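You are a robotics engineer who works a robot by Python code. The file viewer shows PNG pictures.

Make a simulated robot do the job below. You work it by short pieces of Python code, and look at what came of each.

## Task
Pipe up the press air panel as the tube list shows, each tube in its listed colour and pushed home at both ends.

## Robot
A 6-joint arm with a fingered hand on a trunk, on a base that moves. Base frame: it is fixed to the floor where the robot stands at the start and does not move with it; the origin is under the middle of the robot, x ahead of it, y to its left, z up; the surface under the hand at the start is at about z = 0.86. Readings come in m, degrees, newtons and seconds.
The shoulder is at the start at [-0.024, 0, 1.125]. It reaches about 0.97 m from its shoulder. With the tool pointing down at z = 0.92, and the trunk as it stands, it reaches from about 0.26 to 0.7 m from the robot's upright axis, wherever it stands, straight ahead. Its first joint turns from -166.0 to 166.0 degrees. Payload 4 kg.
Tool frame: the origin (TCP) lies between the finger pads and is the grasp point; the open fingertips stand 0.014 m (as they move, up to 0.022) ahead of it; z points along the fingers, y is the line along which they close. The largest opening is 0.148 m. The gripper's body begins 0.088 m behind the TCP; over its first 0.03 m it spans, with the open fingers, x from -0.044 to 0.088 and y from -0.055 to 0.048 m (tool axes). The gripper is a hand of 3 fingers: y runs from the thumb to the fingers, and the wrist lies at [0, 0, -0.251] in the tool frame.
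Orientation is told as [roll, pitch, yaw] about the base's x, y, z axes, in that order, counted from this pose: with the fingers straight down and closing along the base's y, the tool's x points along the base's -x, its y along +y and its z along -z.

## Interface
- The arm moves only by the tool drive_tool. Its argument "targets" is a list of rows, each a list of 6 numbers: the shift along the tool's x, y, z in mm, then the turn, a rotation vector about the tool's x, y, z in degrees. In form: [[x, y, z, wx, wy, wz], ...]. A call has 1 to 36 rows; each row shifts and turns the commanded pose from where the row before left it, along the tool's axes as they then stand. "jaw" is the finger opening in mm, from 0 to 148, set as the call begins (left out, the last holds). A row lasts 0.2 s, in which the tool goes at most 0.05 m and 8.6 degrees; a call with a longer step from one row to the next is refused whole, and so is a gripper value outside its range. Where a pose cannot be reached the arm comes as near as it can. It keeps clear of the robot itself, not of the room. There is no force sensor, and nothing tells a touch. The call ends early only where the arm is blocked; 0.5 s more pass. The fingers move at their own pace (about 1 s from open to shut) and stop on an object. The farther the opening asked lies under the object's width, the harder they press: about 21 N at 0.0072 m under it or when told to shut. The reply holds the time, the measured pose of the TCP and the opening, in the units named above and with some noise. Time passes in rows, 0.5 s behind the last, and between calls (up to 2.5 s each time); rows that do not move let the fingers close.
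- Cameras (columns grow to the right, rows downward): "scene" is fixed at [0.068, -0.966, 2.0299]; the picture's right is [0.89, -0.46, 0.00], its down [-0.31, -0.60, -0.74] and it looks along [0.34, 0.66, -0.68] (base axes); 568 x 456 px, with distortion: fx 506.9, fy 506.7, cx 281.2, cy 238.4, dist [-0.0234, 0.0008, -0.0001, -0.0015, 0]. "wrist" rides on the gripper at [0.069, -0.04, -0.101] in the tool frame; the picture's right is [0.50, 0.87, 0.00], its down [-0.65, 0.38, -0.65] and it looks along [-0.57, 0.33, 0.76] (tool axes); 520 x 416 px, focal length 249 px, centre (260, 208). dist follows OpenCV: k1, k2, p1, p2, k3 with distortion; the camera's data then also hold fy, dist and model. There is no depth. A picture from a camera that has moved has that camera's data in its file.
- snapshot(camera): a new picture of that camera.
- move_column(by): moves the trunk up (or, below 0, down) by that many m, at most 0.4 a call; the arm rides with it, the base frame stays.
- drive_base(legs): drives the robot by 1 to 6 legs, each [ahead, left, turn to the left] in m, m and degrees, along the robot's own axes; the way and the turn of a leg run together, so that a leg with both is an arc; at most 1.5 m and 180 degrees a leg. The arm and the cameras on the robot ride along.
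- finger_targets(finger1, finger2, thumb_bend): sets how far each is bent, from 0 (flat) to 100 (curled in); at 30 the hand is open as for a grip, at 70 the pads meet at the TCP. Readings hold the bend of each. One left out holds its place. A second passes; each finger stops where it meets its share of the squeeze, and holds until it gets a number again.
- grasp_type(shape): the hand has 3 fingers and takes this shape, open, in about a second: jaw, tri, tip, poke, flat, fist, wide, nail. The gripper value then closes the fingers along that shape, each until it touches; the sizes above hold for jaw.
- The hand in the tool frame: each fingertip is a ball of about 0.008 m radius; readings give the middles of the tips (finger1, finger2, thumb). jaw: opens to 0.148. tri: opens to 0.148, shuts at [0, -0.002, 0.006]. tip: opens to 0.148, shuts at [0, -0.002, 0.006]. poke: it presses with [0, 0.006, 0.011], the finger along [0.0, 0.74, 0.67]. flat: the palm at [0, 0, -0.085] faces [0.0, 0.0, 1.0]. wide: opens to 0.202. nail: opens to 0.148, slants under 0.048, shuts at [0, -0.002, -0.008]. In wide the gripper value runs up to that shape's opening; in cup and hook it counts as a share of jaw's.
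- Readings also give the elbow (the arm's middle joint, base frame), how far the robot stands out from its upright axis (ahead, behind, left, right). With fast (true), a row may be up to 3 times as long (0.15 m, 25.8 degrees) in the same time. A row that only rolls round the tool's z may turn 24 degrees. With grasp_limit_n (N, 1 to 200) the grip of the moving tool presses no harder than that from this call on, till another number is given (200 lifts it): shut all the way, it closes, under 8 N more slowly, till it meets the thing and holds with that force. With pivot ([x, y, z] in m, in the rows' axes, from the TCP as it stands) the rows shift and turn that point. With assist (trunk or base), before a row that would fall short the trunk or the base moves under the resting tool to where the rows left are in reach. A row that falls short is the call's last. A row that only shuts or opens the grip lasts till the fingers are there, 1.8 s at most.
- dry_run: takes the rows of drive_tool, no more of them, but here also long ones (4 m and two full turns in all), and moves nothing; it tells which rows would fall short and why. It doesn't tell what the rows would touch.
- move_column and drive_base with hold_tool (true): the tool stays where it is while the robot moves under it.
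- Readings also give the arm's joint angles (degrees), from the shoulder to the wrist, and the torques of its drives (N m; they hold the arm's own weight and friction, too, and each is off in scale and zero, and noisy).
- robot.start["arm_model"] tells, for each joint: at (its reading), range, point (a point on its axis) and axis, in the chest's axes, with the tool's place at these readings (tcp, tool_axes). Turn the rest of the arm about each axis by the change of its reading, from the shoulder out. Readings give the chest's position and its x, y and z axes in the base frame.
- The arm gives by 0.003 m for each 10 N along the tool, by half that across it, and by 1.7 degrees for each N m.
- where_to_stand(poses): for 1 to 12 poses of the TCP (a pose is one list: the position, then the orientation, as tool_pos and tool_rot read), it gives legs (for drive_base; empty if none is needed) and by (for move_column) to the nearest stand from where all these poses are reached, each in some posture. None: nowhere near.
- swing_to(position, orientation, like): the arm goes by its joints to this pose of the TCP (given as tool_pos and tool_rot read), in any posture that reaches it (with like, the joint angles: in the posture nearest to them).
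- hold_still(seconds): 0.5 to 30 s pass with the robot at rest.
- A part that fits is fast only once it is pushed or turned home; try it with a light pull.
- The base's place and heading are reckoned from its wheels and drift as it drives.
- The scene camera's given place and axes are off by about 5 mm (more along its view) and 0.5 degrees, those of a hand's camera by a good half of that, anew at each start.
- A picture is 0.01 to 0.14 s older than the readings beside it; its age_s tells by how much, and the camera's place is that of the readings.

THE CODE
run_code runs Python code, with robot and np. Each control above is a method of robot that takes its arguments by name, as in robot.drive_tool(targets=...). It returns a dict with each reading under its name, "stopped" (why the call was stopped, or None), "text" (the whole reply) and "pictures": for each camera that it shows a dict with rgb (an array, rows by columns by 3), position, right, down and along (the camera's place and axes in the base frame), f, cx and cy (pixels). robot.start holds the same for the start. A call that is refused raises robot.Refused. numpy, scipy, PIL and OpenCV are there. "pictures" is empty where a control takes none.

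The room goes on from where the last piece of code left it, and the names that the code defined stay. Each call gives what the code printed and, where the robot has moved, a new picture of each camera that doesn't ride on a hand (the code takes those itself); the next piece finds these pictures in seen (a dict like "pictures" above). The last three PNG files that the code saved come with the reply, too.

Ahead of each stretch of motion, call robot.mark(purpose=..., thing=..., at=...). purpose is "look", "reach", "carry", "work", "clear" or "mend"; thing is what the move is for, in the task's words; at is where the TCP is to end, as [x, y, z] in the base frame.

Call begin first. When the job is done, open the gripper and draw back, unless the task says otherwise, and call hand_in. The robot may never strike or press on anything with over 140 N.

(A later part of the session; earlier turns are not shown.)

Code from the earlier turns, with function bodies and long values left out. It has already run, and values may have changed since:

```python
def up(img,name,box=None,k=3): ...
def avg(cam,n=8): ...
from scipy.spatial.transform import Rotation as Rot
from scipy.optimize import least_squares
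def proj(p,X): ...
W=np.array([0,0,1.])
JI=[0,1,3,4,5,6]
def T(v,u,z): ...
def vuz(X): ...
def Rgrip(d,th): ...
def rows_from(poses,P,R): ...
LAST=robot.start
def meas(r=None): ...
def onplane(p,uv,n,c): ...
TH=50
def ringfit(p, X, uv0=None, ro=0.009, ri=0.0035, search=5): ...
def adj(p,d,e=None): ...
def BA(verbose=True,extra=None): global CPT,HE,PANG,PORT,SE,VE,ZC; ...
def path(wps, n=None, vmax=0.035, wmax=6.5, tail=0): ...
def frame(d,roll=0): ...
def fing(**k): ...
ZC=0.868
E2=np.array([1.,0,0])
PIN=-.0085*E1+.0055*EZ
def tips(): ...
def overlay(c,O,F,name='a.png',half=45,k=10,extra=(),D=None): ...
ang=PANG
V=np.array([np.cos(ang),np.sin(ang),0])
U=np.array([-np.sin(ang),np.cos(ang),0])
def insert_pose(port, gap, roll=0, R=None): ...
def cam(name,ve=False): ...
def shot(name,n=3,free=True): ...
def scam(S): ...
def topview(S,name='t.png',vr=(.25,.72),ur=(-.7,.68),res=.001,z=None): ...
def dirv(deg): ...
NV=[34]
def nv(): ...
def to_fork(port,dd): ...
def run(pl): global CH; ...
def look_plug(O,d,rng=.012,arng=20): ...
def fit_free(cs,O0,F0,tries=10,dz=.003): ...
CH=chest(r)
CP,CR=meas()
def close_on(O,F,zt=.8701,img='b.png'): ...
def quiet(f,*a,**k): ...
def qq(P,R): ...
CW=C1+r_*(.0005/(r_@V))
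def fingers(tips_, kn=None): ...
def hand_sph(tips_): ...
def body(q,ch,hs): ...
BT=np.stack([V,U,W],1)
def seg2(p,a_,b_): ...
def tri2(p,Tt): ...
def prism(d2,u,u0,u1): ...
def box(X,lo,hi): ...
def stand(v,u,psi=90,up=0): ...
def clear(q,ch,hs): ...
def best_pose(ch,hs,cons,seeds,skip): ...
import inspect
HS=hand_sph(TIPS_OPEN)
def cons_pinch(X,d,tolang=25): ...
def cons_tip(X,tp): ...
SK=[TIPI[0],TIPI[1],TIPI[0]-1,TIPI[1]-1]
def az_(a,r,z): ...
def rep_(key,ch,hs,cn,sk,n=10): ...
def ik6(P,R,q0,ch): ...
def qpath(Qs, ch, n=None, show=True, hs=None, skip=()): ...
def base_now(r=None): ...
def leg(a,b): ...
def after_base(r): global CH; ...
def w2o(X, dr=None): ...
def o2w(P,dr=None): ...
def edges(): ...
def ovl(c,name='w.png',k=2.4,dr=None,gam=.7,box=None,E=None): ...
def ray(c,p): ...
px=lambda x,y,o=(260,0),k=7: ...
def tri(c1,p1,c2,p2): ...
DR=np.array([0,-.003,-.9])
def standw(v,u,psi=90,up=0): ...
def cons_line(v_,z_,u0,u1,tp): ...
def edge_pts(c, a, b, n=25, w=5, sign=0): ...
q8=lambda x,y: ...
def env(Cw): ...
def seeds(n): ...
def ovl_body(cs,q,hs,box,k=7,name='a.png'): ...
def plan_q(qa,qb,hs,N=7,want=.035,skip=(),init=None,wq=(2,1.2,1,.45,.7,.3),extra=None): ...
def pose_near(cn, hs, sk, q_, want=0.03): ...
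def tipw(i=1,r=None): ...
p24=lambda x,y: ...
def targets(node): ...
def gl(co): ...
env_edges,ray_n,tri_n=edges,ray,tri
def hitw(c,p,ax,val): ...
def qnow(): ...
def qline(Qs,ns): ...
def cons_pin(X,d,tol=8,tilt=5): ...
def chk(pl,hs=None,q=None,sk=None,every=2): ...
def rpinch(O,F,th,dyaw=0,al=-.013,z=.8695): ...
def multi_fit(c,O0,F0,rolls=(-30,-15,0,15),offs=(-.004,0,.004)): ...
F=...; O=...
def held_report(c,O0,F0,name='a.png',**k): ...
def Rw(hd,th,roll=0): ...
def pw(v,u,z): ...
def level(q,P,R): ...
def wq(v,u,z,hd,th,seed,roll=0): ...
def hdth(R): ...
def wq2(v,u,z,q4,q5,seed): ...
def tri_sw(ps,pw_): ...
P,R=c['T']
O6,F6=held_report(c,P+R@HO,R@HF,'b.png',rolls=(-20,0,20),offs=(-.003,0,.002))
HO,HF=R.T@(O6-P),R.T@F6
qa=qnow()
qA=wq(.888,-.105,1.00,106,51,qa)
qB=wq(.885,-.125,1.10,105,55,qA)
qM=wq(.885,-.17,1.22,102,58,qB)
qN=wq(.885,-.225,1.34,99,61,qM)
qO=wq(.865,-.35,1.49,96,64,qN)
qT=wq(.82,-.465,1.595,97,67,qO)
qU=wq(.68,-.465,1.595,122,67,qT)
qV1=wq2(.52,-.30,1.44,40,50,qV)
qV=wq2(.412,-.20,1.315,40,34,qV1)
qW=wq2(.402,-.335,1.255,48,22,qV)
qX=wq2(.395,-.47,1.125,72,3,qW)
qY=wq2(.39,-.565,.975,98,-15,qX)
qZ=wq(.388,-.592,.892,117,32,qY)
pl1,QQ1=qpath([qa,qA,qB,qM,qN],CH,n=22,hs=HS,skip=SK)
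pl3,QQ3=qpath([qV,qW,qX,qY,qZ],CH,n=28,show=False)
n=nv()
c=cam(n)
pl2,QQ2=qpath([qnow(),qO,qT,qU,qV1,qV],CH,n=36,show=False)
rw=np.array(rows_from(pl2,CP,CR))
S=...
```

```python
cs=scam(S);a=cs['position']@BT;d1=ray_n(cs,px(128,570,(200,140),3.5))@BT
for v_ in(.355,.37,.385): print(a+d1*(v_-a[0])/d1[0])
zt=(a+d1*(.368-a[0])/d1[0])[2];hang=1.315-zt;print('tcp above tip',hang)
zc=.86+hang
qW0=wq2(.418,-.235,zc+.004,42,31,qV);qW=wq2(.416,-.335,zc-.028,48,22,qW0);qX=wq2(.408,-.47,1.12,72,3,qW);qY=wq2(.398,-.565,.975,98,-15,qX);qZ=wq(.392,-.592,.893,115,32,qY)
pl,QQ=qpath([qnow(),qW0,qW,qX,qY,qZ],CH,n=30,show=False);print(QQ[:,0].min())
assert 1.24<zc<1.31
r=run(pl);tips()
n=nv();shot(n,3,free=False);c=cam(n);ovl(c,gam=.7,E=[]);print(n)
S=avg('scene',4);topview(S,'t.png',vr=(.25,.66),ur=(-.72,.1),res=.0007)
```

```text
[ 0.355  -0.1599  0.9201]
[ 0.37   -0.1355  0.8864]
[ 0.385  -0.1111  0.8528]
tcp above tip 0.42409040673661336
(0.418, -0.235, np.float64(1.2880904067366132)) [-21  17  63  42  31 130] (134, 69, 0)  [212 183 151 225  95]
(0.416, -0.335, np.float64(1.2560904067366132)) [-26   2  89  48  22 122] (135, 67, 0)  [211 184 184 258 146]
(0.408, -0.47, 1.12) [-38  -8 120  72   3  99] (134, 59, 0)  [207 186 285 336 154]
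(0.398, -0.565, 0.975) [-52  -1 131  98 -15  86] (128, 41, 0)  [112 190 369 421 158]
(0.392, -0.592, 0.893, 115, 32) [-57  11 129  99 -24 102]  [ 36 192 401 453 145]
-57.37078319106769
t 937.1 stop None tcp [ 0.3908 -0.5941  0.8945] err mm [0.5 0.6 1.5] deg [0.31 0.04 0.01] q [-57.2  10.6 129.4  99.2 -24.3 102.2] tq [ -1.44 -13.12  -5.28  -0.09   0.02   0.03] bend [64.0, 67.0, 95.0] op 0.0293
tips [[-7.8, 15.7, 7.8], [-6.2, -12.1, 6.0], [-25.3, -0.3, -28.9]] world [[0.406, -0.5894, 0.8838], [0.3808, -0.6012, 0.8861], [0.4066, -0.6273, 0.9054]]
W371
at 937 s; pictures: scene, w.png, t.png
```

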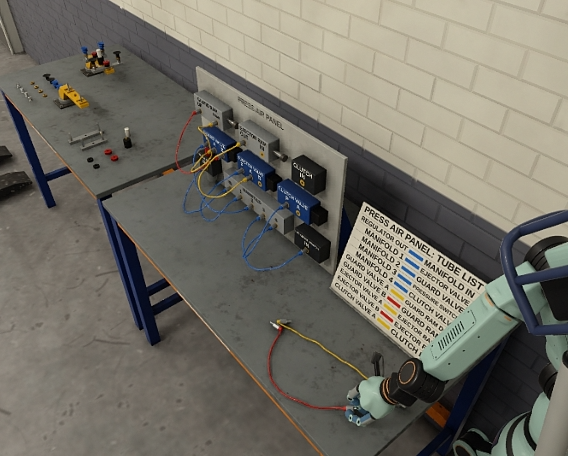

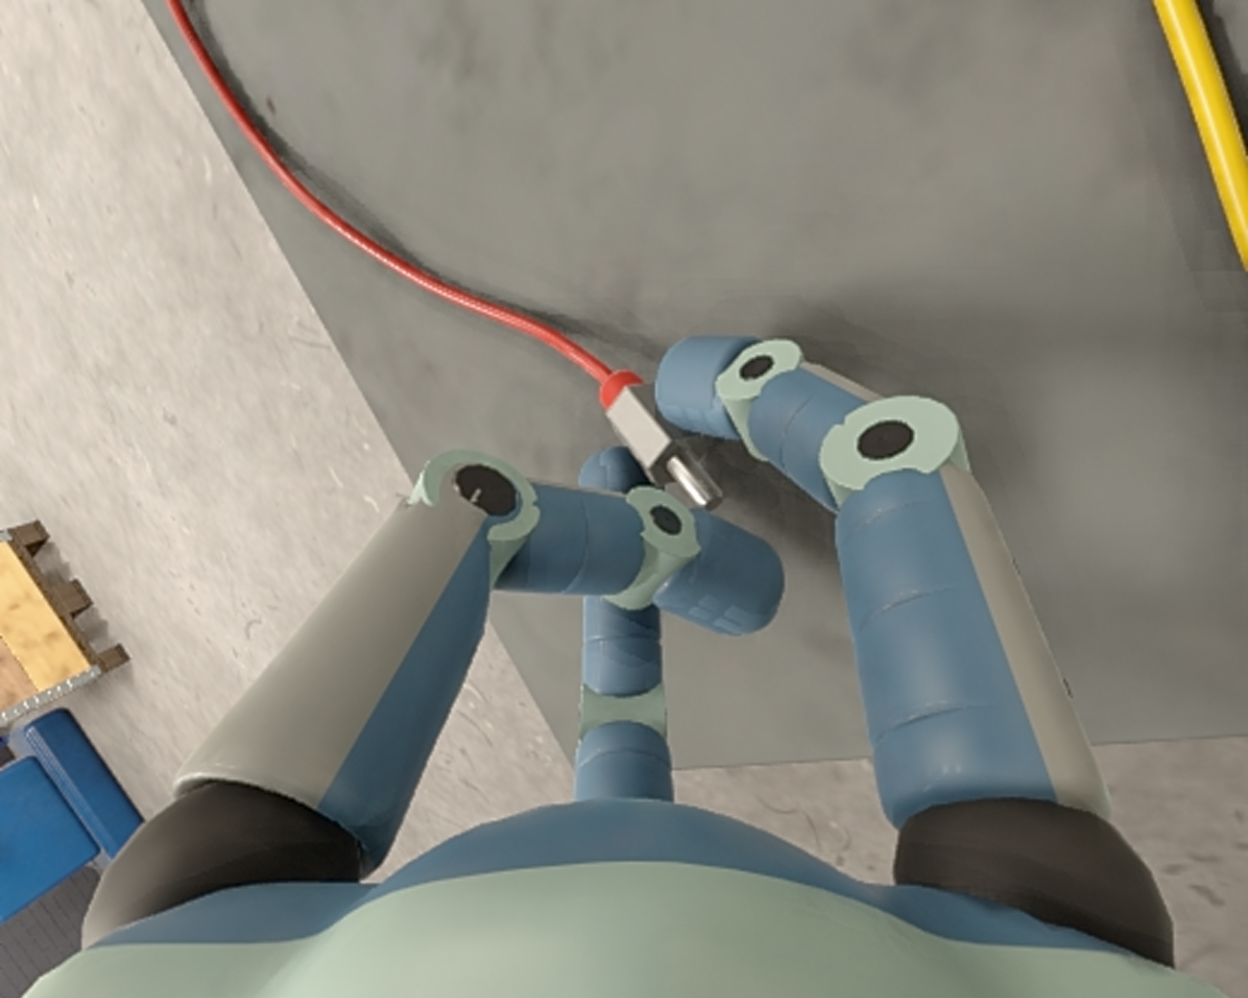

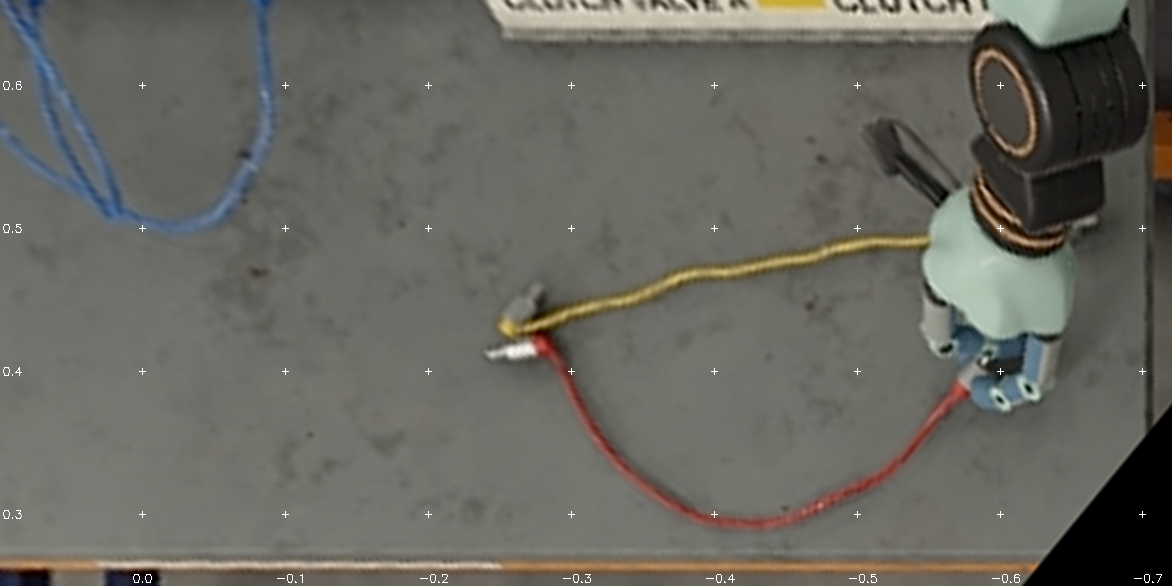

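```python
R_=Rw(117,35);Pd=CP+.036*V+.004*U-.0095*W
pl=path([(Pd+.006*W,R_,3),(Pd,R_,1.5)]);chk(pl[-1:])
r=run(pl);tips()
robot.mark(purpose='clear',thing='red tube',at=(CP+.1*W).tolist())
r=fing(finger1=62,finger2=62)
n=nv();shot(n,3,free=False);c=cam(n);ovl(c,gam=.7,E=[]);print(n)
```

```text
[-53   9 137  76 -22 121] [ 0.428 -0.589  0.884]  [ 24 190 381 434 139]
t 938.7 stop None tcp [ 0.4258 -0.5894  0.8845] err mm [-0.5  1.3  1. ] deg [0.18 0.09 0.11] q [-53.1   8.3 136.8  75.8 -22.  121.2] tq [ -1.56 -11.72  -5.42  -0.06  -0.33   0.04] bend [64.0, 68.0, 97.0] op 0.0295
tips [[-7.8, 15.7, 7.8], [-6.2, -12.1, 6.0], [-24.5, 0.2, -29.4]] world [[0.4405, -0.5837, 0.8736], [0.4158, -0.5965, 0.876], [0.4433, -0.6219, 0.8944]]
t 939.7 stop None tcp [ 0.4259 -0.5895  0.8846] err mm [-0.5  1.1  1.1] deg [0.04 0.14 0.01] q [-53.1   8.2 136.8  75.9 -22.  121.1] tq [ -1.26 -11.8   -4.89  -0.1   -0.24   0.08] bend [61.0, 62.0, 96.0] op 0.0289
tips [[-12.0, 20.8, 7.4], [-10.6, -19.6, 5.7], [-25.4, 0.1, -29.3]] world [[0.4468, -0.5847, 0.8716], [0.411, -0.6034, 0.8739], [0.4436, -0.6227, 0.894]]
W372
at 940 s; pictures: scene, w.png
```

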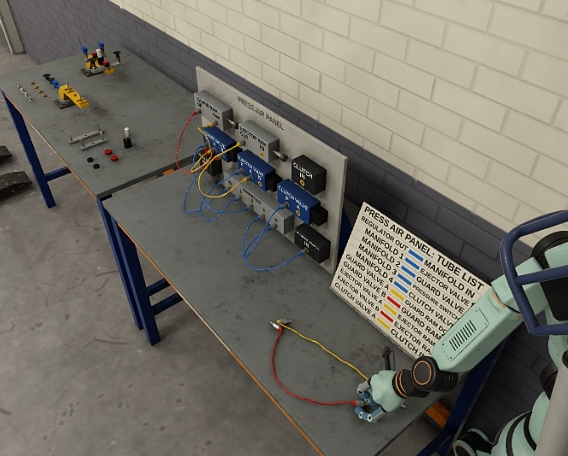

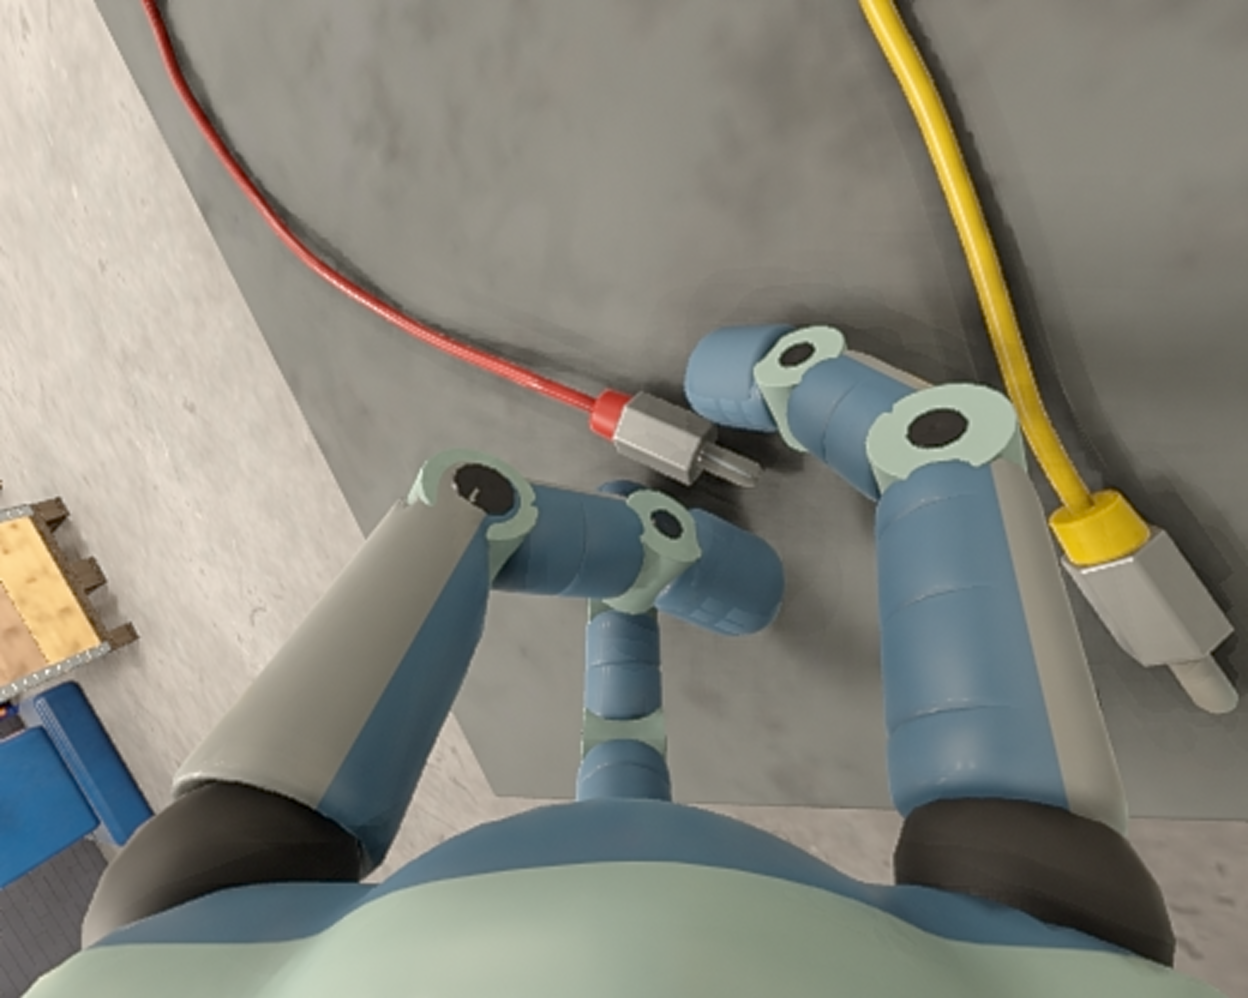

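```python
r=robot.move_column(by=.10);print(r['stopped']);after_base(r)
assert meas()[0][2]>.965 and not r['stopped']
def odo(v,u,psi): g=vuz(w2o([v,u,0])[0]);return np.array([g[0],g[1],psi-DR[2]])
wp=[base_now(),odo(.27,-1.03,90),odo(-.06,-.70,0),odo(-.005,-.24,-12.1)]
legs=[leg(a,b) for a,b in zip(wp[:-1],wp[1:])];print(np.round(legs,3))
robot.mark(purpose='reach',thing='red tube for EJECTOR VALVE B',at=T(.43,-.59,.88).tolist())
r=robot.drive_base(legs=legs);print(r['stopped']);after_base(r)
n=nv();shot(n,5);c=cam(n);ovl(c);print(n)
S=avg('scene',6);topview(S,'t.png',vr=(.25,.72),ur=(-.72,.25),res=.0008)
```

```text
None
t 941.5 stop None tcp [ 0.4263 -0.5921  0.9837] err mm [  0.   -1.4 100.2] deg [0.04 0.14 0.01] q [-54.4   9.8 138.3  74.7 -20.9 125.1] tq [ -0.28 -11.28  -5.41  -0.13  -0.23   0.14] bend [62.0, 62.0, 97.0] op 0.0282
shift mm [  0.08  -0.37 101.33] deg [0.   0.12 0.01] rms 0.13
base [ 0.751 -0.883 90.507] out [0.322, 0.279, 0.359, 0.26] trunk [-0.275, 0.042]
[[ -0.146   0.478   0.393]
 [  0.      0.518 -90.   ]
 [  0.006   0.464 -12.1  ]]
None
t 955.3 stop None tcp [ 0.3812 -0.0078  0.9847] err mm [-45.2 583.2  -0.1] deg [  -0.     -0.13 -104.41] q [-54.3   9.7 138.3  74.7 -20.9 125. ] tq [ -0.94 -11.42  -4.55  -0.04  -0.3    0.06] bend [62.0, 62.0, 95.0] op 0.0283
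shift mm [-44.21 583.67   0.1 ] deg [   0.05   -0.14 -104.42] rms 0.14
base [  0.014  -0.247 -14.093] out [0.323, 0.278, 0.359, 0.26] trunk [-0.275, 0.042]
W373
at 955 s; pictures: scene, w.png, t.png
```

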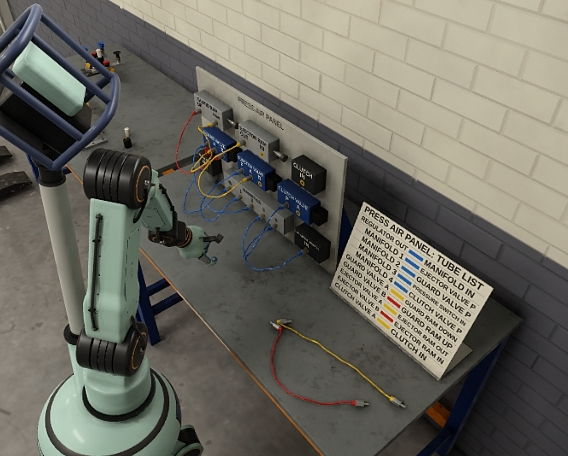

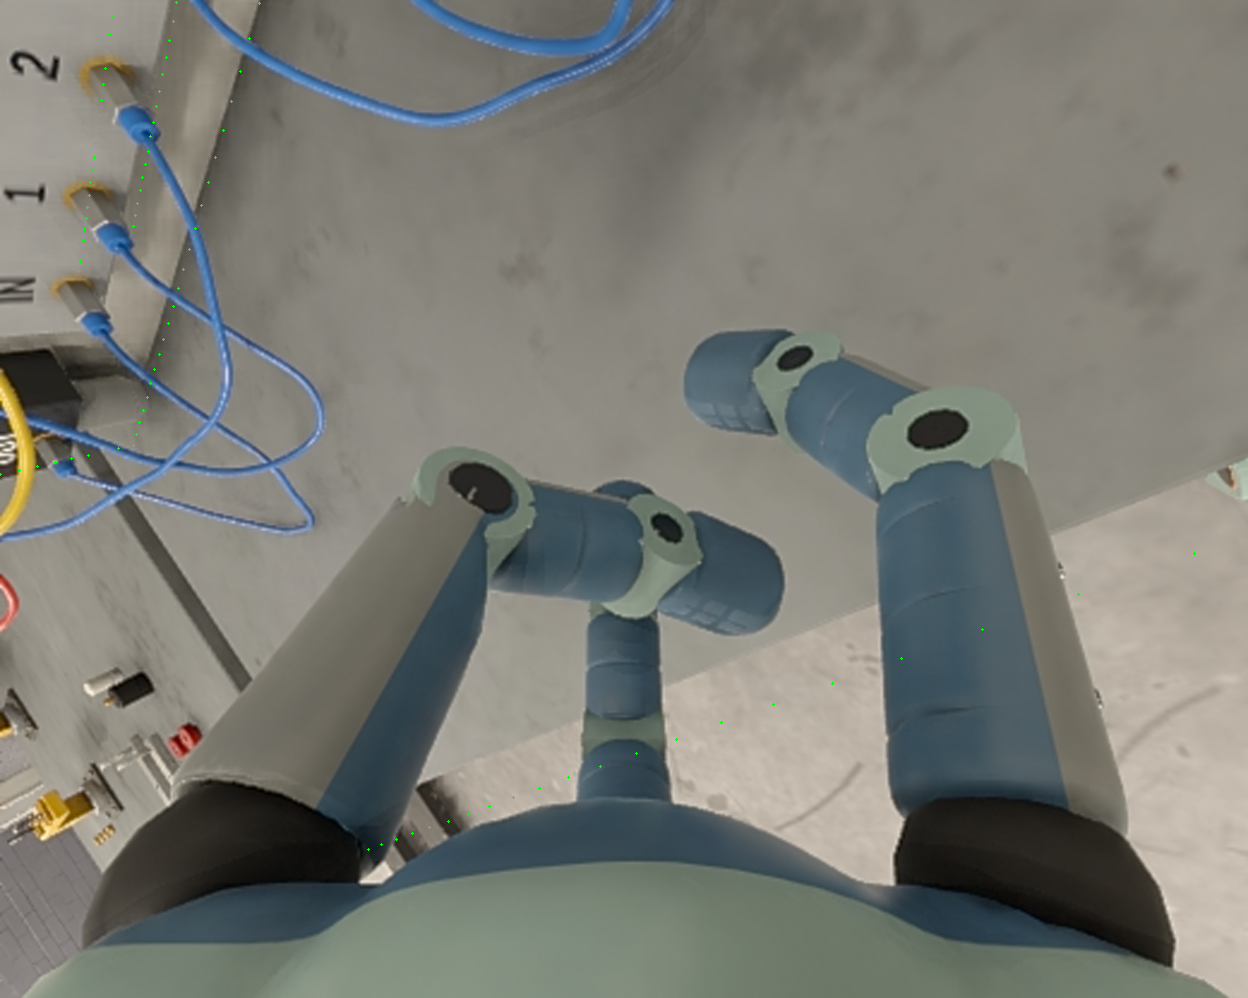

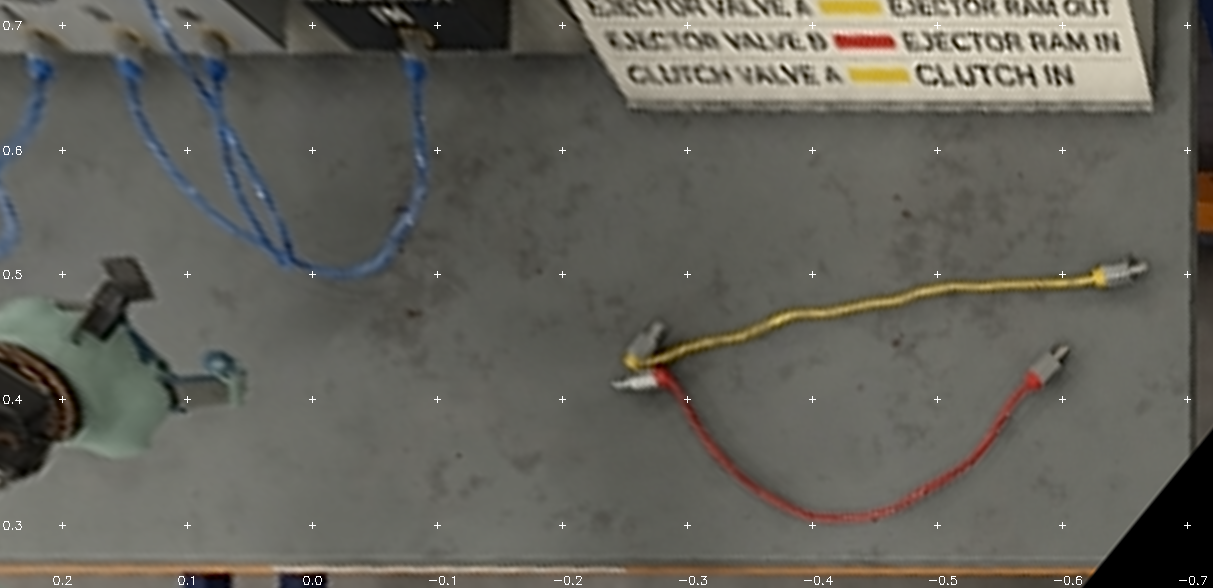

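```python
print({k:np.round(vuz(v),4).tolist() for k,v in PORT.items()});print(ang,BT,E2,CW)
```

```text
{'GD': [0.6414, 0.3186, 1.1812], 'EO': [0.6404, 0.1627, 1.1809], 'EI': [0.641, 0.0728, 1.1812], 'CI': [0.6412, -0.1119, 1.1802], 'GP': [0.6414, 0.3977, 1.0606], 'GA': [0.6413, 0.3484, 1.0605], 'GB': [0.6408, 0.3007, 1.0599], 'EP': [0.6412, 0.1864, 1.0606], 'EA': [0.6396, 0.1378, 1.0603], 'EB': [0.6411, 0.0899, 1.0606], 'CP': [0.641, -0.0463, 1.0605], 'CA': [0.641, -0.0984, 1.0605], 'RO': [0.6413, 0.429, 0.9412], 'MI': [0.6412, 0.2688, 0.9403], 'M1': [0.6412, 0.2036, 0.9402], 'M2': [0.6412, 0.1384, 0.9402], 'M3': [0.6412, 0.0732, 0.9402], 'M4': [0.641, 0.008, 0.9402], 'PS': [0.6411, -0.1423, 0.9397], 'GU': [0.6412, 0.418, 1.1798]}
0.21106357206792706 [[ 0.9778 -0.2095  0.    ]
 [ 0.2095  0.9778  0.    ]
 [ 0.      0.      1.    ]] [1. 0. 0.] [0.5921 0.2932 1.1809]
at 955 s; pictures: none, as the robot has not moved
```

```python
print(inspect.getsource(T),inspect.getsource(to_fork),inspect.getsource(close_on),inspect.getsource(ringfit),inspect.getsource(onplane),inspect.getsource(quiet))
c=cam('W373');DR=np.zeros(3)
up((c['rgb']/255)**.7*255,'a.png',(0,10,120,190),7)
fe=[hitw(c,p24(*p),2,.86) for p in((1240,461),(1060,533),(872,605),(670,686),(580,722),(425,778))];print(np.round(fe,3))
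E_=edge_pts(c,fe[0],fe[1],8,3)+edge_pts(c,hitw(c,p24(865,607),2,.86),hitw(c,p24(790,637),2,.86),5,3)+edge_pts(c,hitw(c,p24(740,657),2,.86),hitw(c,p24(675,684),2,.86),5,3)+edge_pts(c,hitw(c,p24(575,722),2,.86),hitw(c,p24(435,775),2,.86),8,3)
X=np.array([hitw(c,p,2,.86) for _,p,_ in E_]);f_=np.polyfit(X[:,1],X[:,0],1);print('front edge slope deg',np.degrees(f_[0]),'v at u=0',f_[1],np.std(np.polyval(f_,X[:,1])-X[:,0]),X[:,1].min(),X[:,1].max())
```

```text
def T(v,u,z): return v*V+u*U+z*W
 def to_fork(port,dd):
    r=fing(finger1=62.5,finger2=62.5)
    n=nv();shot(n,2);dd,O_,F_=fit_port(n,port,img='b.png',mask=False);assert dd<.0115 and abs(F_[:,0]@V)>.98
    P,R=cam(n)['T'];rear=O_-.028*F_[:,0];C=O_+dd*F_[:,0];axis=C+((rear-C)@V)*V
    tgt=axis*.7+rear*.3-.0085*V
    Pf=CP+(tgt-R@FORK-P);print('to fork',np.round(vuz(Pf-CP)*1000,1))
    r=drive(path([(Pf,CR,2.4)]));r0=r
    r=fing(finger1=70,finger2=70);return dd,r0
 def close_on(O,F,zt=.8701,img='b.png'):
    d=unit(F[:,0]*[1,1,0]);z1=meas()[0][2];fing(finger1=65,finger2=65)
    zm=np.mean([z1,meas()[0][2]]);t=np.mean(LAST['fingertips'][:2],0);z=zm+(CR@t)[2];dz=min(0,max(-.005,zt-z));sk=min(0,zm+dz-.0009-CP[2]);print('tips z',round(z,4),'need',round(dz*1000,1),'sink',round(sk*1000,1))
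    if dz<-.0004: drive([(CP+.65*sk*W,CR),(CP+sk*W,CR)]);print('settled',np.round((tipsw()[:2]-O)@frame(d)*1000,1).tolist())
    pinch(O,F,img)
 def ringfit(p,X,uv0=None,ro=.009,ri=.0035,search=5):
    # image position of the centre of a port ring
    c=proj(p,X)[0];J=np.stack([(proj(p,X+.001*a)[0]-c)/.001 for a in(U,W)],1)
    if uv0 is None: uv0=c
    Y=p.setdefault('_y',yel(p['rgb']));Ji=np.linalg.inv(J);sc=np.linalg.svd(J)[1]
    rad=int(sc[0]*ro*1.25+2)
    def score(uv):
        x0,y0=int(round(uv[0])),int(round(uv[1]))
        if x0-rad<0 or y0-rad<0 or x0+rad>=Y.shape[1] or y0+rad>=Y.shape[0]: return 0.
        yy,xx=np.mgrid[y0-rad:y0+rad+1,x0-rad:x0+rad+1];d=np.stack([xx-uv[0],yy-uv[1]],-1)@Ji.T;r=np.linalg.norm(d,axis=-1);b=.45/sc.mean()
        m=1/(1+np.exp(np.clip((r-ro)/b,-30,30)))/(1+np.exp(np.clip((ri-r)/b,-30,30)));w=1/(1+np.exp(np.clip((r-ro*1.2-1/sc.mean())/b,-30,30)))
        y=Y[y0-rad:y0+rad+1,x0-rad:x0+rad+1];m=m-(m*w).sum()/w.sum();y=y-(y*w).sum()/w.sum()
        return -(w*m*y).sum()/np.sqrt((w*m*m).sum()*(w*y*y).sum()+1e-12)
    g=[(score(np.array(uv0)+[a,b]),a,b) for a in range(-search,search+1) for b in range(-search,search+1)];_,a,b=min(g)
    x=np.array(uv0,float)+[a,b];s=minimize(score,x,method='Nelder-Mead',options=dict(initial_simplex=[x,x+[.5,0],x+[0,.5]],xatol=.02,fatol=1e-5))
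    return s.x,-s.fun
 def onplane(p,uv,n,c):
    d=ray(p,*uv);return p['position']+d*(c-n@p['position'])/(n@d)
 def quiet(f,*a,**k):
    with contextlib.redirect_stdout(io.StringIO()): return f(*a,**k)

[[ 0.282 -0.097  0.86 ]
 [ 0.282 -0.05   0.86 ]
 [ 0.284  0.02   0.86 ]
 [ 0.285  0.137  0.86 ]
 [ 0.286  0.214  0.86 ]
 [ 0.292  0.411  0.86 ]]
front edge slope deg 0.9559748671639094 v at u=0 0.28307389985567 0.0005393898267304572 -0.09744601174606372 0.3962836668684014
at 955 s; pictures: a.png
```

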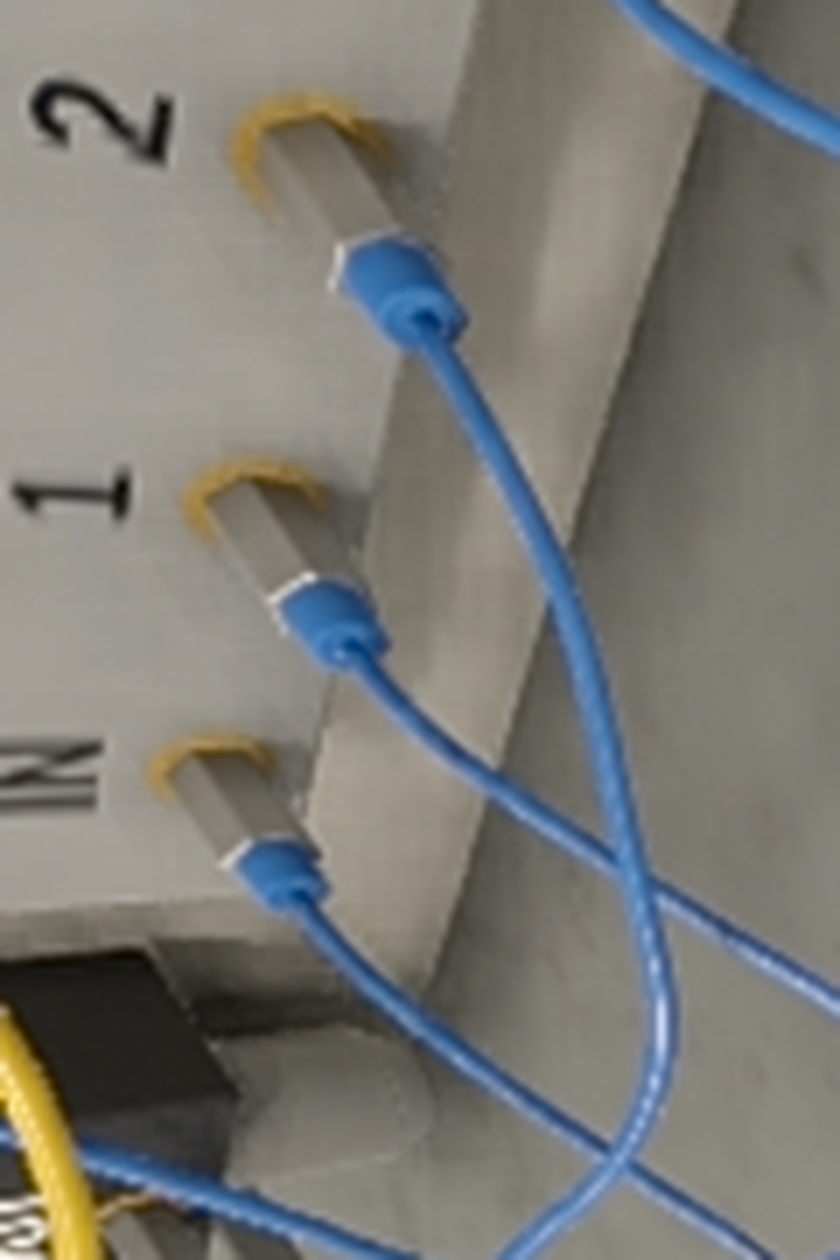

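```python
obs={'M2':(315,163),'M1':(256,510),'MI':(211,772)};Ep=[p for _,p,_ in E_];foot=[px(*p,(0,10),7) for p in((738,5),(600,470),(432,985))]
for k_,p in obs.items(): print(k_,hitw(c,px(*p,(0,10),7),2,.9402).round(4),vuz(PORT[k_]).round(4))
print([hitw(c,p,2,.86).round(4) for p in foot])
Xe=np.array([w2o(hitw(c,p,2,.86))[0] for p in Ep]);Xf=np.array([w2o(hitw(c,p,2,.86))[0] for p in foot])
def resd(x):
    o=[(proj(c,w2o(vuz(PORT[k_]),x[:3]))[0]-px(*p,(0,10),7))/.4 for k_,p in obs.items()]
    return np.r_[np.ravel(o),(o2w(Xe,x[:3])[:,0]-x[3])/.0015,(o2w(Xf,x[:3])[:,0]-x[4])/.0015,(x[3]-.277)/.003]
s_=least_squares(resd,[0,0,0,.277,.688],x_scale=[.01,.01,1,.01,.01]);print(s_.x.round(4),s_.fun[:6].round(1))
DR=s_.x[:3].copy()
S=avg('scene',8);ovl_body(scam(S),np.array(LAST['joint angles'])[JI],hand_sph(np.array(LAST['fingertips'])),(130,190,250,290),k=9)
print([(k_,np.round(vuz(w2o(vuz(PORT[k_]))[0]-PORT[k_])*1000,1)) for k_ in('EB','EI','CA','CI')])
```

```text
M2 [0.6452 0.1278 0.9402] [0.6412 0.1384 0.9402]
M1 [0.6465 0.1938 0.9402] [0.6412 0.2036 0.9402]
MI [0.648  0.2593 0.9402] [0.6412 0.2688 0.9403]
[array([0.6872, 0.1126, 0.86  ]), array([0.687 , 0.2167, 0.86  ]), array([0.692 , 0.4019, 0.86  ])]
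[0.0095 0.012  0.9464 0.2811 0.6827] [-0.5  0.6  0.  -0.6  0.4 -0.2]
[('EB', array([  3.4, -10.2,   0. ])), ('EI', array([  3.1, -10.2,   0. ])), ('CA', array([  0.3, -10.2,   0. ])), ('CI', array([  0. , -10.2,   0. ]))]
at 955 s; pictures: a.png
```

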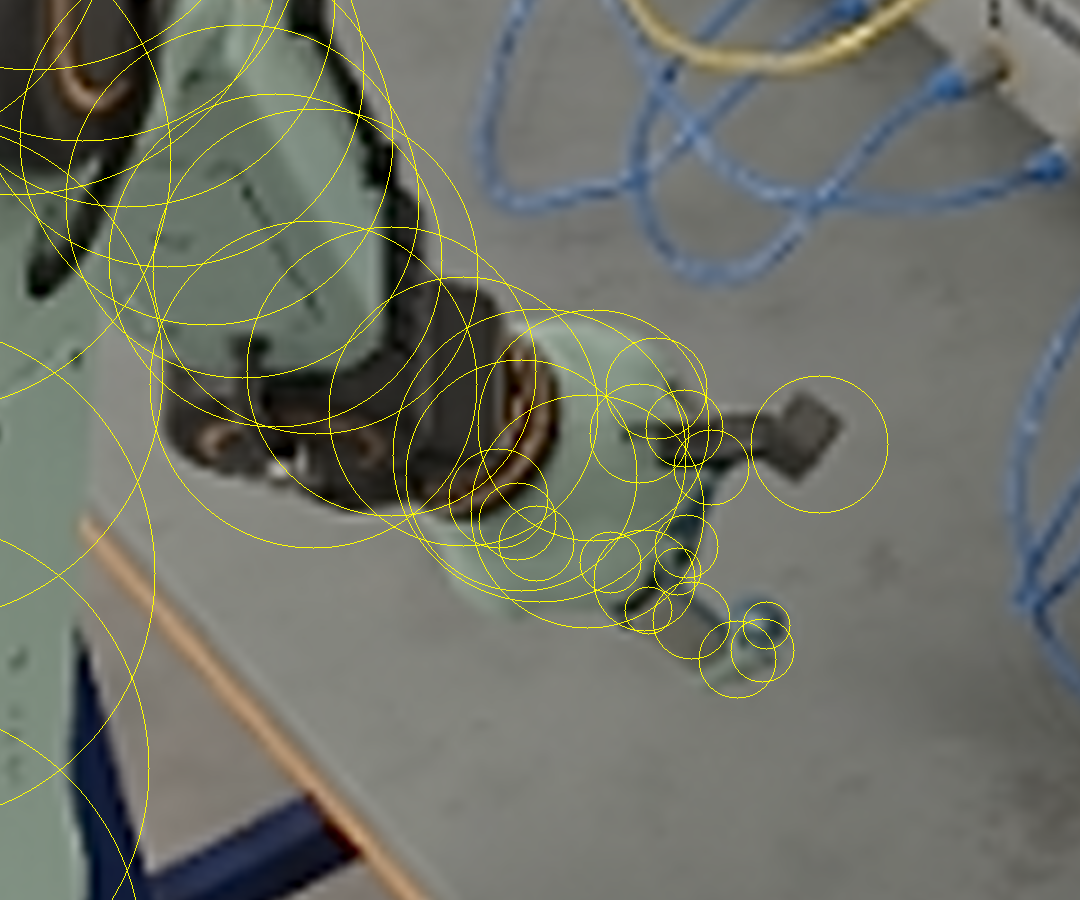

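```python
PORT_OLD={k_:v_.copy() for k_,v_ in PORT.items()};V_OLD,U_OLD=V.copy(),U.copy()
Rz_=Rot.from_rotvec(W*np.radians(-DR[2])).as_matrix();t_o=w2o([0,0,0])[0]      # old base frame -> present one: X' = Rz X + t
assert np.allclose(w2o([.5,.2,1])[0],Rz_@T(.5,.2,1)+t_o)
PORT={k_:Rz_@v_+t_o for k_,v_ in PORT_OLD.items()}
V,U=Rz_@V_OLD,Rz_@U_OLD;BT=np.stack([V,U,W],1);ang=np.arctan2(V[1],V[0]);PSI0=np.degrees(ang)
DR=np.array([-t_o@V,-t_o@U,0]);print(DR)
def scam(S):
    c=adj(S,SE);c['position']=Rz_@c['position']+t_o
    for k_ in('right','down','along'): c[k_]=Rz_@c[k_]
    return c
print({k_:np.round(vuz(PORT[k_]),4).tolist() for k_ in('EB','EI','CA','CI','EA','EO','CP')})
topview(S,'t.png',vr=(.28,.56),ur=(-.72,-.2),res=.0004)
```

```text
[-0.002  -0.0004  0.    ]
{'EB': [0.643, 0.0904, 1.0606], 'EI': [0.6429, 0.0732, 1.1812], 'CA': [0.6429, -0.0979, 1.0605], 'CI': [0.6431, -0.1114, 1.1802], 'EA': [0.6416, 0.1382, 1.0603], 'EO': [0.6424, 0.1631, 1.1809], 'CP': [0.643, -0.0459, 1.0605]}
at 955 s; pictures: t.png
```

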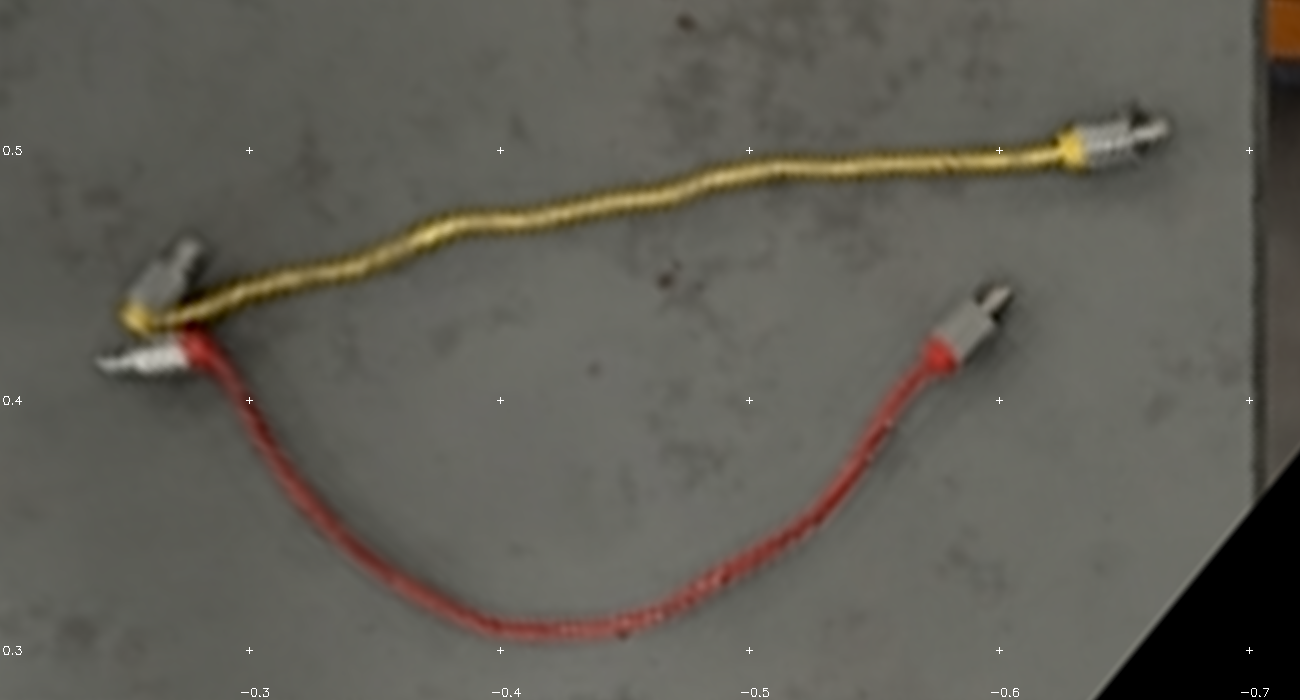

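```python
OL=T(.435,-.593,ZC);dL=dirv(-43)
for th in(42,46,50):
    R=Rgrip(dL,th);Pg=OL-.011*dL-R@PIN;Pg[2]=.881
    print(th,qq(Pg,R),qq(Pg+.034*W-.04*dL+.008*(R@E2),R))
HOs,HFs=HO,HF
Rn=Rgrip([1,0,0],TH);HF=Rn.T@frame(np.array([1.,0,0]));HO=PIN+.011*HF[:,0]
for p_ in('EB','EI','CA','CI'): print(p_,qq(*insert_pose(p_,.013,-3)))
R=Rgrip(dirv(-82),50);print('yellow right',qq(T(.504,-.645,.881),R),'left',qq(T(.445,-.263,.881),Rgrip(dirv(-37),48)))
for X,hd in(((.39,-.12),-80),((.40,-.31),-80),((.40,-.31),-50)): print(X,hd,qq(T(*X,.881),Rgrip(dirv(hd),50)))
```

```text
42 [[23, 32, 127, -175, 27, 2], [23, 32, 127, 5, -27, -178]] [[24, 24, 135, -176, 28, 3], [24, 24, 135, 4, -28, -177]]
46 [[23, 33, 129, -174, 35, 3], [23, 33, 129, 6, -35, -177]] [[24, 25, 137, -176, 35, 3], [24, 25, 137, 4, -35, -177]]
50 [[22, 35, 131, -174, 42, 3], [22, 35, 131, 6, -42, -177]] [[23, 27, 139, -175, 43, 3], [23, 27, 139, 5, -43, -177]]
EB [[-54, 30, 93, -78, 37, -82], [-54, 30, 93, 102, -37, 98]]
EI [[-54, 21, 86, -61, 42, -105], [-54, 21, 86, 119, -42, 75]]
CA [[-34, 17, 113, -103, 21, -68], [-34, 17, 113, 77, -21, 112]]
CI [[-34, 6, 106, -59, 24, -115], [-34, 6, 106, 121, -24, 65]]
yellow right [[10, 45, 97, -91, 40, -41], [10, 45, 97, 89, -40, 139]] left [[-29, 32, 139, -124, 50, -5], [-29, 32, 139, 56, -50, 175]]
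(0.39, -0.12) -80 [[-53, 44, 108, -52, 68, -19], [-53, 44, 108, 128, -68, 161]]
(0.4, -0.31) -80 [[-31, 37, 125, -75, 56, -13], [-31, 37, 125, 105, -56, 167]]
(0.4, -0.31) -50 [[-28, 33, 143, -116, 54, 1], [-28, 33, 143, 64, -54, -179]]
at 955 s; pictures: none, as the robot has not moved
```

```python
HO,HF=HOs,HFs
dH=dirv(-51);R=Rgrip(dH,47);Pn=OL-.014*dL-R@PIN+.036*W-.03*dL+.010*(R@E2)
qe,e=ik6(Pn,R,[22,25,137,20,-36,165],CH);print(qe.round(1),e)
Pg=OL-.011*dL-R@PIN;Pg[2]=.881;print(ik6(Pg,R,qe,CH)[0].round(1))
qa=qnow();qm=.5*(qa+qe)+[0,-5,0,0,0,0]
pl,QQ=qpath([qa,qm,qe],CH,hs=HS,skip=SK)
assert abs(qe[5])<170
robot.mark(purpose='reach',thing='red tube for EJECTOR VALVE B',at=Pg.tolist())
r=run(pl)
O,F=look_plug(OL,dL);c=cam('W%d'%NV[0]);O,F=fit_free(c,O,F,tries=8);overlay(c,O,F,'a.png',k=8);print(NV[0])
```

```text
[ 19.7  26.3 135.6  19.9 -35.9 178.3] 1.1904287731105283e-07
[ 19.   33.6 128.2  20.9 -35.9 177.8]
[-52  10 138  73 -21 126] [ 0.393 -0.015  0.984] clear {'table': 125, 'wall': 613, 'panel': 287, 'gusset': 306, 'list': 334}
[-47  10 138  69 -22 130] [ 0.418 -0.052  0.983] clear {'table': 122, 'wall': 588, 'panel': 262, 'gusset': 286, 'list': 294}
[-40  11 138  64 -24 135] [ 0.445 -0.102  0.981] clear {'table': 120, 'wall': 563, 'panel': 237, 'gusset': 254, 'list': 247}
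[-32  12 138  59 -25 141] [ 0.469 -0.164  0.981] clear {'table': 118, 'wall': 540, 'panel': 214, 'gusset': 226, 'list': 203}
[-24  12 137  52 -27 147] [ 0.487 -0.233  0.982] clear {'table': 118, 'wall': 520, 'panel': 194, 'gusset': 212, 'list': 172}
[-15  14 137  46 -29 153] [ 0.493 -0.306  0.979] clear {'table': 113, 'wall': 511, 'panel': 197, 'gusset': 228, 'list': 158}
[ -7  17 137  39 -31 159] [ 0.484 -0.378  0.963] clear {'table': 97, 'wall': 518, 'panel': 230, 'gusset': 267, 'list': 158}
[  2  20 136  33 -32 165] [ 0.466 -0.443  0.947] clear {'table': 81, 'wall': 534, 'panel': 272, 'gusset': 314, 'list': 167}
[  9  22 136  28 -34 171] [ 0.442 -0.499  0.933] clear {'table': 67, 'wall': 556, 'panel': 320, 'gusset': 365, 'list': 183}
[ 15  25 136  23 -35 175] [ 0.417 -0.541  0.922] clear {'table': 55, 'wall': 578, 'panel': 363, 'gusset': 409, 'list': 203}
[ 20  26 136  20 -36 178] [ 0.396 -0.571  0.914] clear {'table': 47, 'wall': 596, 'panel': 396, 'gusset': 434, 'list': 219}
[ 20  26 136  20 -36 178] [ 0.396 -0.571  0.914] clear {'table': 47, 'wall': 596, 'panel': 396, 'gusset': 434, 'list': 219}
rows 21 max step 37.4 4.1
Traceback (most recent call last):
  File "code450", line 7, in <module>
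    assert abs(qe[5])<170
           ^^^^^^^^^^^^^^
AssertionError
at 955 s; pictures: none, as the robot has not moved
```

```python
Bn=base_now();print(Bn)
def ch_at(v,u): return CH[0]+T(v-Bn[0],u-Bn[1],0),CH[1]
def grasp_pose(v,u,hd,th=48,dy=0):
    d=dirv(hd);R=Rgrip(dirv(hd+dy),th);Pg=T(v,u,0)-.011*d-R@PIN;Pg[2]=.881;return Pg,R
Rn=Rgrip([1,0,0],TH);HF=Rn.T@frame(np.array([1.,0,0]));HO=PIN+.011*HF[:,0]
cases={'red':grasp_pose(.435,-.593,-43,47,-4),'yelR':grasp_pose(.504,-.655,-82),'yelL':grasp_pose(.453,-.269,-37),'r2-80':grasp_pose(.39,-.14,-80),'r2-45':grasp_pose(.39,-.14,-45),'y2-80':grasp_pose(.41,-.33,-80),'y2-45':grasp_pose(.41,-.33,-45)}
for p_ in('EB','EI','CA','CI'): cases[p_]=insert_pose(p_,0,-3)
HO,HF=HOs,HFs
for v0,u0 in((-.08,-.25),(-.12,-.25),(-.12,-.32),(-.16,-.25)):
    ch=ch_at(v0,u0);print(v0,u0)
    for k_,(P,R) in cases.items():
        q,e=ik6(P,R,[-10,35,90,70,-30,120],ch);print('   ',k_,np.round(q).astype(int),'%.0e'%e if e>1e-3 else '')
```

```text
[  0.0185  -0.2471 -13.1466]
-0.08 -0.25
    red [ 14  38 113  31 -27 167] 
    yelR [  7  55  73 110 -43 116] 
    yelL [-26  36 122  64 -42 160] 
    r2-80 [-46  49  92 127 -70 149] 
    r2-45 [-47  39 118  93 -52 156] 
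    y2-80 [-26  42 105 111 -57 149] 
    y2-45 [-21  34 128  63 -44 165] 
    EB [-47  43  67 118 -36  74] 
    EI [-47  36  59 132 -44  55] 
    CA [-30  30  90 104 -18  81] 
    CI [-30  22  82 139 -26  44] 
-0.12 -0.25
    red [ 12  41 105  41 -23 158] 
    yelR [  6  60  60 117 -47 107] 
    yelL [-25  39 114  68 -40 153] 
    r2-80 [-44  52  84 127 -72 144] 
    r2-45 [-44  41 111  94 -51 150] 
    y2-80 [-25  45  97 114 -58 143] 
    y2-45 [-20  37 120  67 -42 158] 
    EB [-45  50  54 126 -37  63] 
    EI [-45  44  44 139 -48  46] 
    CA [-29  35  80 118 -19  66] 
    CI [-29  28  71 145 -29  36] 
-0.12 -0.32
    red [  4  39 111  49 -29 157] 
    yelR [  0  57  67 115 -50 114] 
    yelL [-33  41 110  79 -43 148] 
    r2-80 [-49  57  73 132 -79 142] 
    r2-45 [-51  45 102 103 -55 145] 
    y2-80 [-32  48  92 119 -63 143] 
    y2-45 [-29  38 117  78 -45 155] 
    EB [-50  61  31 133 -48  55] 
    EI [-50  61  12 142 -61  39] 2e-02
    CA [-36  39  73 119 -25  67] 
    CI [-35  33  64 140 -35  43] 
-0.16 -0.25
    red [ 10  44  97  53 -21 147] 
    yelR [  5  68  42 124 -53  97] 
    yelL [-24  42 106  73 -38 145] 
    r2-80 [-42  56  74 128 -74 138] 
    r2-45 [-42  44 104  96 -51 144] 
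    y2-80 [-24  49  87 116 -60 136] 
    y2-45 [-20  39 112  72 -40 151] 
    EB [-44  59  35 136 -43  50] 
    EI [-43  61  12 147 -58  32] 2e-02
    CA [-28  41  68 132 -21  51] 
    CI [-28  36  58 152 -33  29]
at 955 s; pictures: none, as the robot has not moved
```

```python
Pg,R=grasp_pose(.435,-.593,-43,47,-4)
robot.mark(purpose='reach',thing='red tube for EJECTOR VALVE B',at=Pg.tolist())
r=robot.drive_base(legs=[leg(Bn,np.array([-.09,-.24,Bn[2]]))]);after_base(r)
Pn=OL-.014*dL-R@PIN+.036*W-.03*dL+.010*(R@E2)
qe,e=ik6(Pn,R,[14,30,120,31,-27,165],CH);print(qe.round(1),e,ik6(Pg,R,qe,CH)[0].round(1));assert abs(qe[5])<170
qa=qnow();qm=.5*(qa+qe)+[0,-4,0,0,0,0]
pl,QQ=qpath([qa,qm,qe],CH,hs=HS,skip=SK)
r=run(pl)
O,F=look_plug(OL,dL);c=cam('W%d'%NV[0]);O,F=fit_free(c,O,F,tries=8);overlay(c,O,F,'a.png',k=8);print(NV[0])
```

```text
t 957.0 stop None tcp [0.2722 0.0072 0.9845] err mm [-110.     8.2   -0.4] deg [-0.02  0.05  0.02] q [-54.3   9.7 138.3  74.7 -20.9 125. ] tq [ -0.86 -11.15  -4.97  -0.13  -0.22   0.14] bend [62.0, 62.0, 96.0] op 0.0283
shift mm [-110.33    7.52    0.01] deg [-0.01  0.    0.02] rms 0.11
base [ -0.09   -0.241 -12.747] out [0.324, 0.278, 0.359, 0.26] trunk [-0.275, 0.042]
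[ 14.4  32.3 117.8  31.  -25.7 166.7] 2.178433828405536e-08 [ 14.2  39.4 109.8  32.3 -25.  165.4]
[-53  10 138  74 -21 126] [ 0.284 -0.003  0.985] clear {'table': 127, 'wall': 721, 'panel': 395, 'gusset': 414, 'list': 425}
[-48  11 136  70 -21 129] [ 0.314 -0.032  0.984] clear {'table': 124, 'wall': 692, 'panel': 366, 'gusset': 390, 'list': 387}
[-41  12 134  66 -22 133] [ 0.349 -0.073  0.983] clear {'table': 122, 'wall': 659, 'panel': 333, 'gusset': 354, 'list': 340}
[-34  14 132  62 -22 137] [ 0.384 -0.126  0.983] clear {'table': 120, 'wall': 625, 'panel': 299, 'gusset': 312, 'list': 290}
[-26  16 130  57 -23 142] [ 0.415 -0.191  0.983] clear {'table': 119, 'wall': 593, 'panel': 267, 'gusset': 279, 'list': 247}
[-18  18 128  52 -23 147] [ 0.436 -0.262  0.98 ] clear {'table': 115, 'wall': 569, 'panel': 244, 'gusset': 266, 'list': 213}
[-11  21 125  47 -24 151] [ 0.444 -0.33   0.965] clear {'table': 100, 'wall': 559, 'panel': 250, 'gusset': 281, 'list': 198}
[ -4  24 123  42 -24 156] [ 0.442 -0.398  0.951] clear {'table': 85, 'wall': 559, 'panel': 274, 'gusset': 311, 'list': 192}
[  3  27 121  38 -25 160] [ 0.433 -0.46   0.938] clear {'table': 71, 'wall': 566, 'panel': 309, 'gusset': 350, 'list': 195}
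[  8  30 120  35 -25 163] [ 0.419 -0.514  0.926] clear {'table': 60, 'wall': 579, 'panel': 348, 'gusset': 392, 'list': 204}
[ 13  32 118  32 -26 166] [ 0.403 -0.555  0.917] clear {'table': 50, 'wall': 593, 'panel': 384, 'gusset': 430, 'list': 215}
[ 14  32 118  31 -26 167] [ 0.397 -0.571  0.914] clear {'table': 47, 'wall': 599, 'panel': 399, 'gusset': 445, 'list': 221}
rows 22 max step 37.7 3.8
t 961.9 stop None tcp [ 0.3978 -0.5718  0.9143] err mm [ 1.  -0.7  0.6] deg [ 0.01  0.28 -0.05] q [ 14.4  32.4 117.2  32.  -25.1 165.5] tq [  0.47 -19.13  -4.28   0.03  -0.75   0.06] bend [62.0, 62.0, 97.0] op 0.0282
plug [ 0.439  -0.5956  0.8677] dir -43.8 roll 14.9 score 6.66
6.52 [ 0.4395 -0.5955  0.8667] centre z 0.8670 dir -43.0 pitch -1.8
6.52 [ 0.4396 -0.5955  0.8668] centre z 0.8670 dir -43.0 pitch -1.6
6.51 [ 0.4401 -0.5955  0.8661] centre z 0.8663 dir -43.1 pitch -1.4
6.49 [ 0.4411 -0.5956  0.865 ] centre z 0.8651 dir -43.3 pitch -1.0
6.48 [ 0.4415 -0.5957  0.8645] centre z 0.8646 dir -43.3 pitch -0.5
374
at 962 s; pictures: scene, w.png, a.png
```

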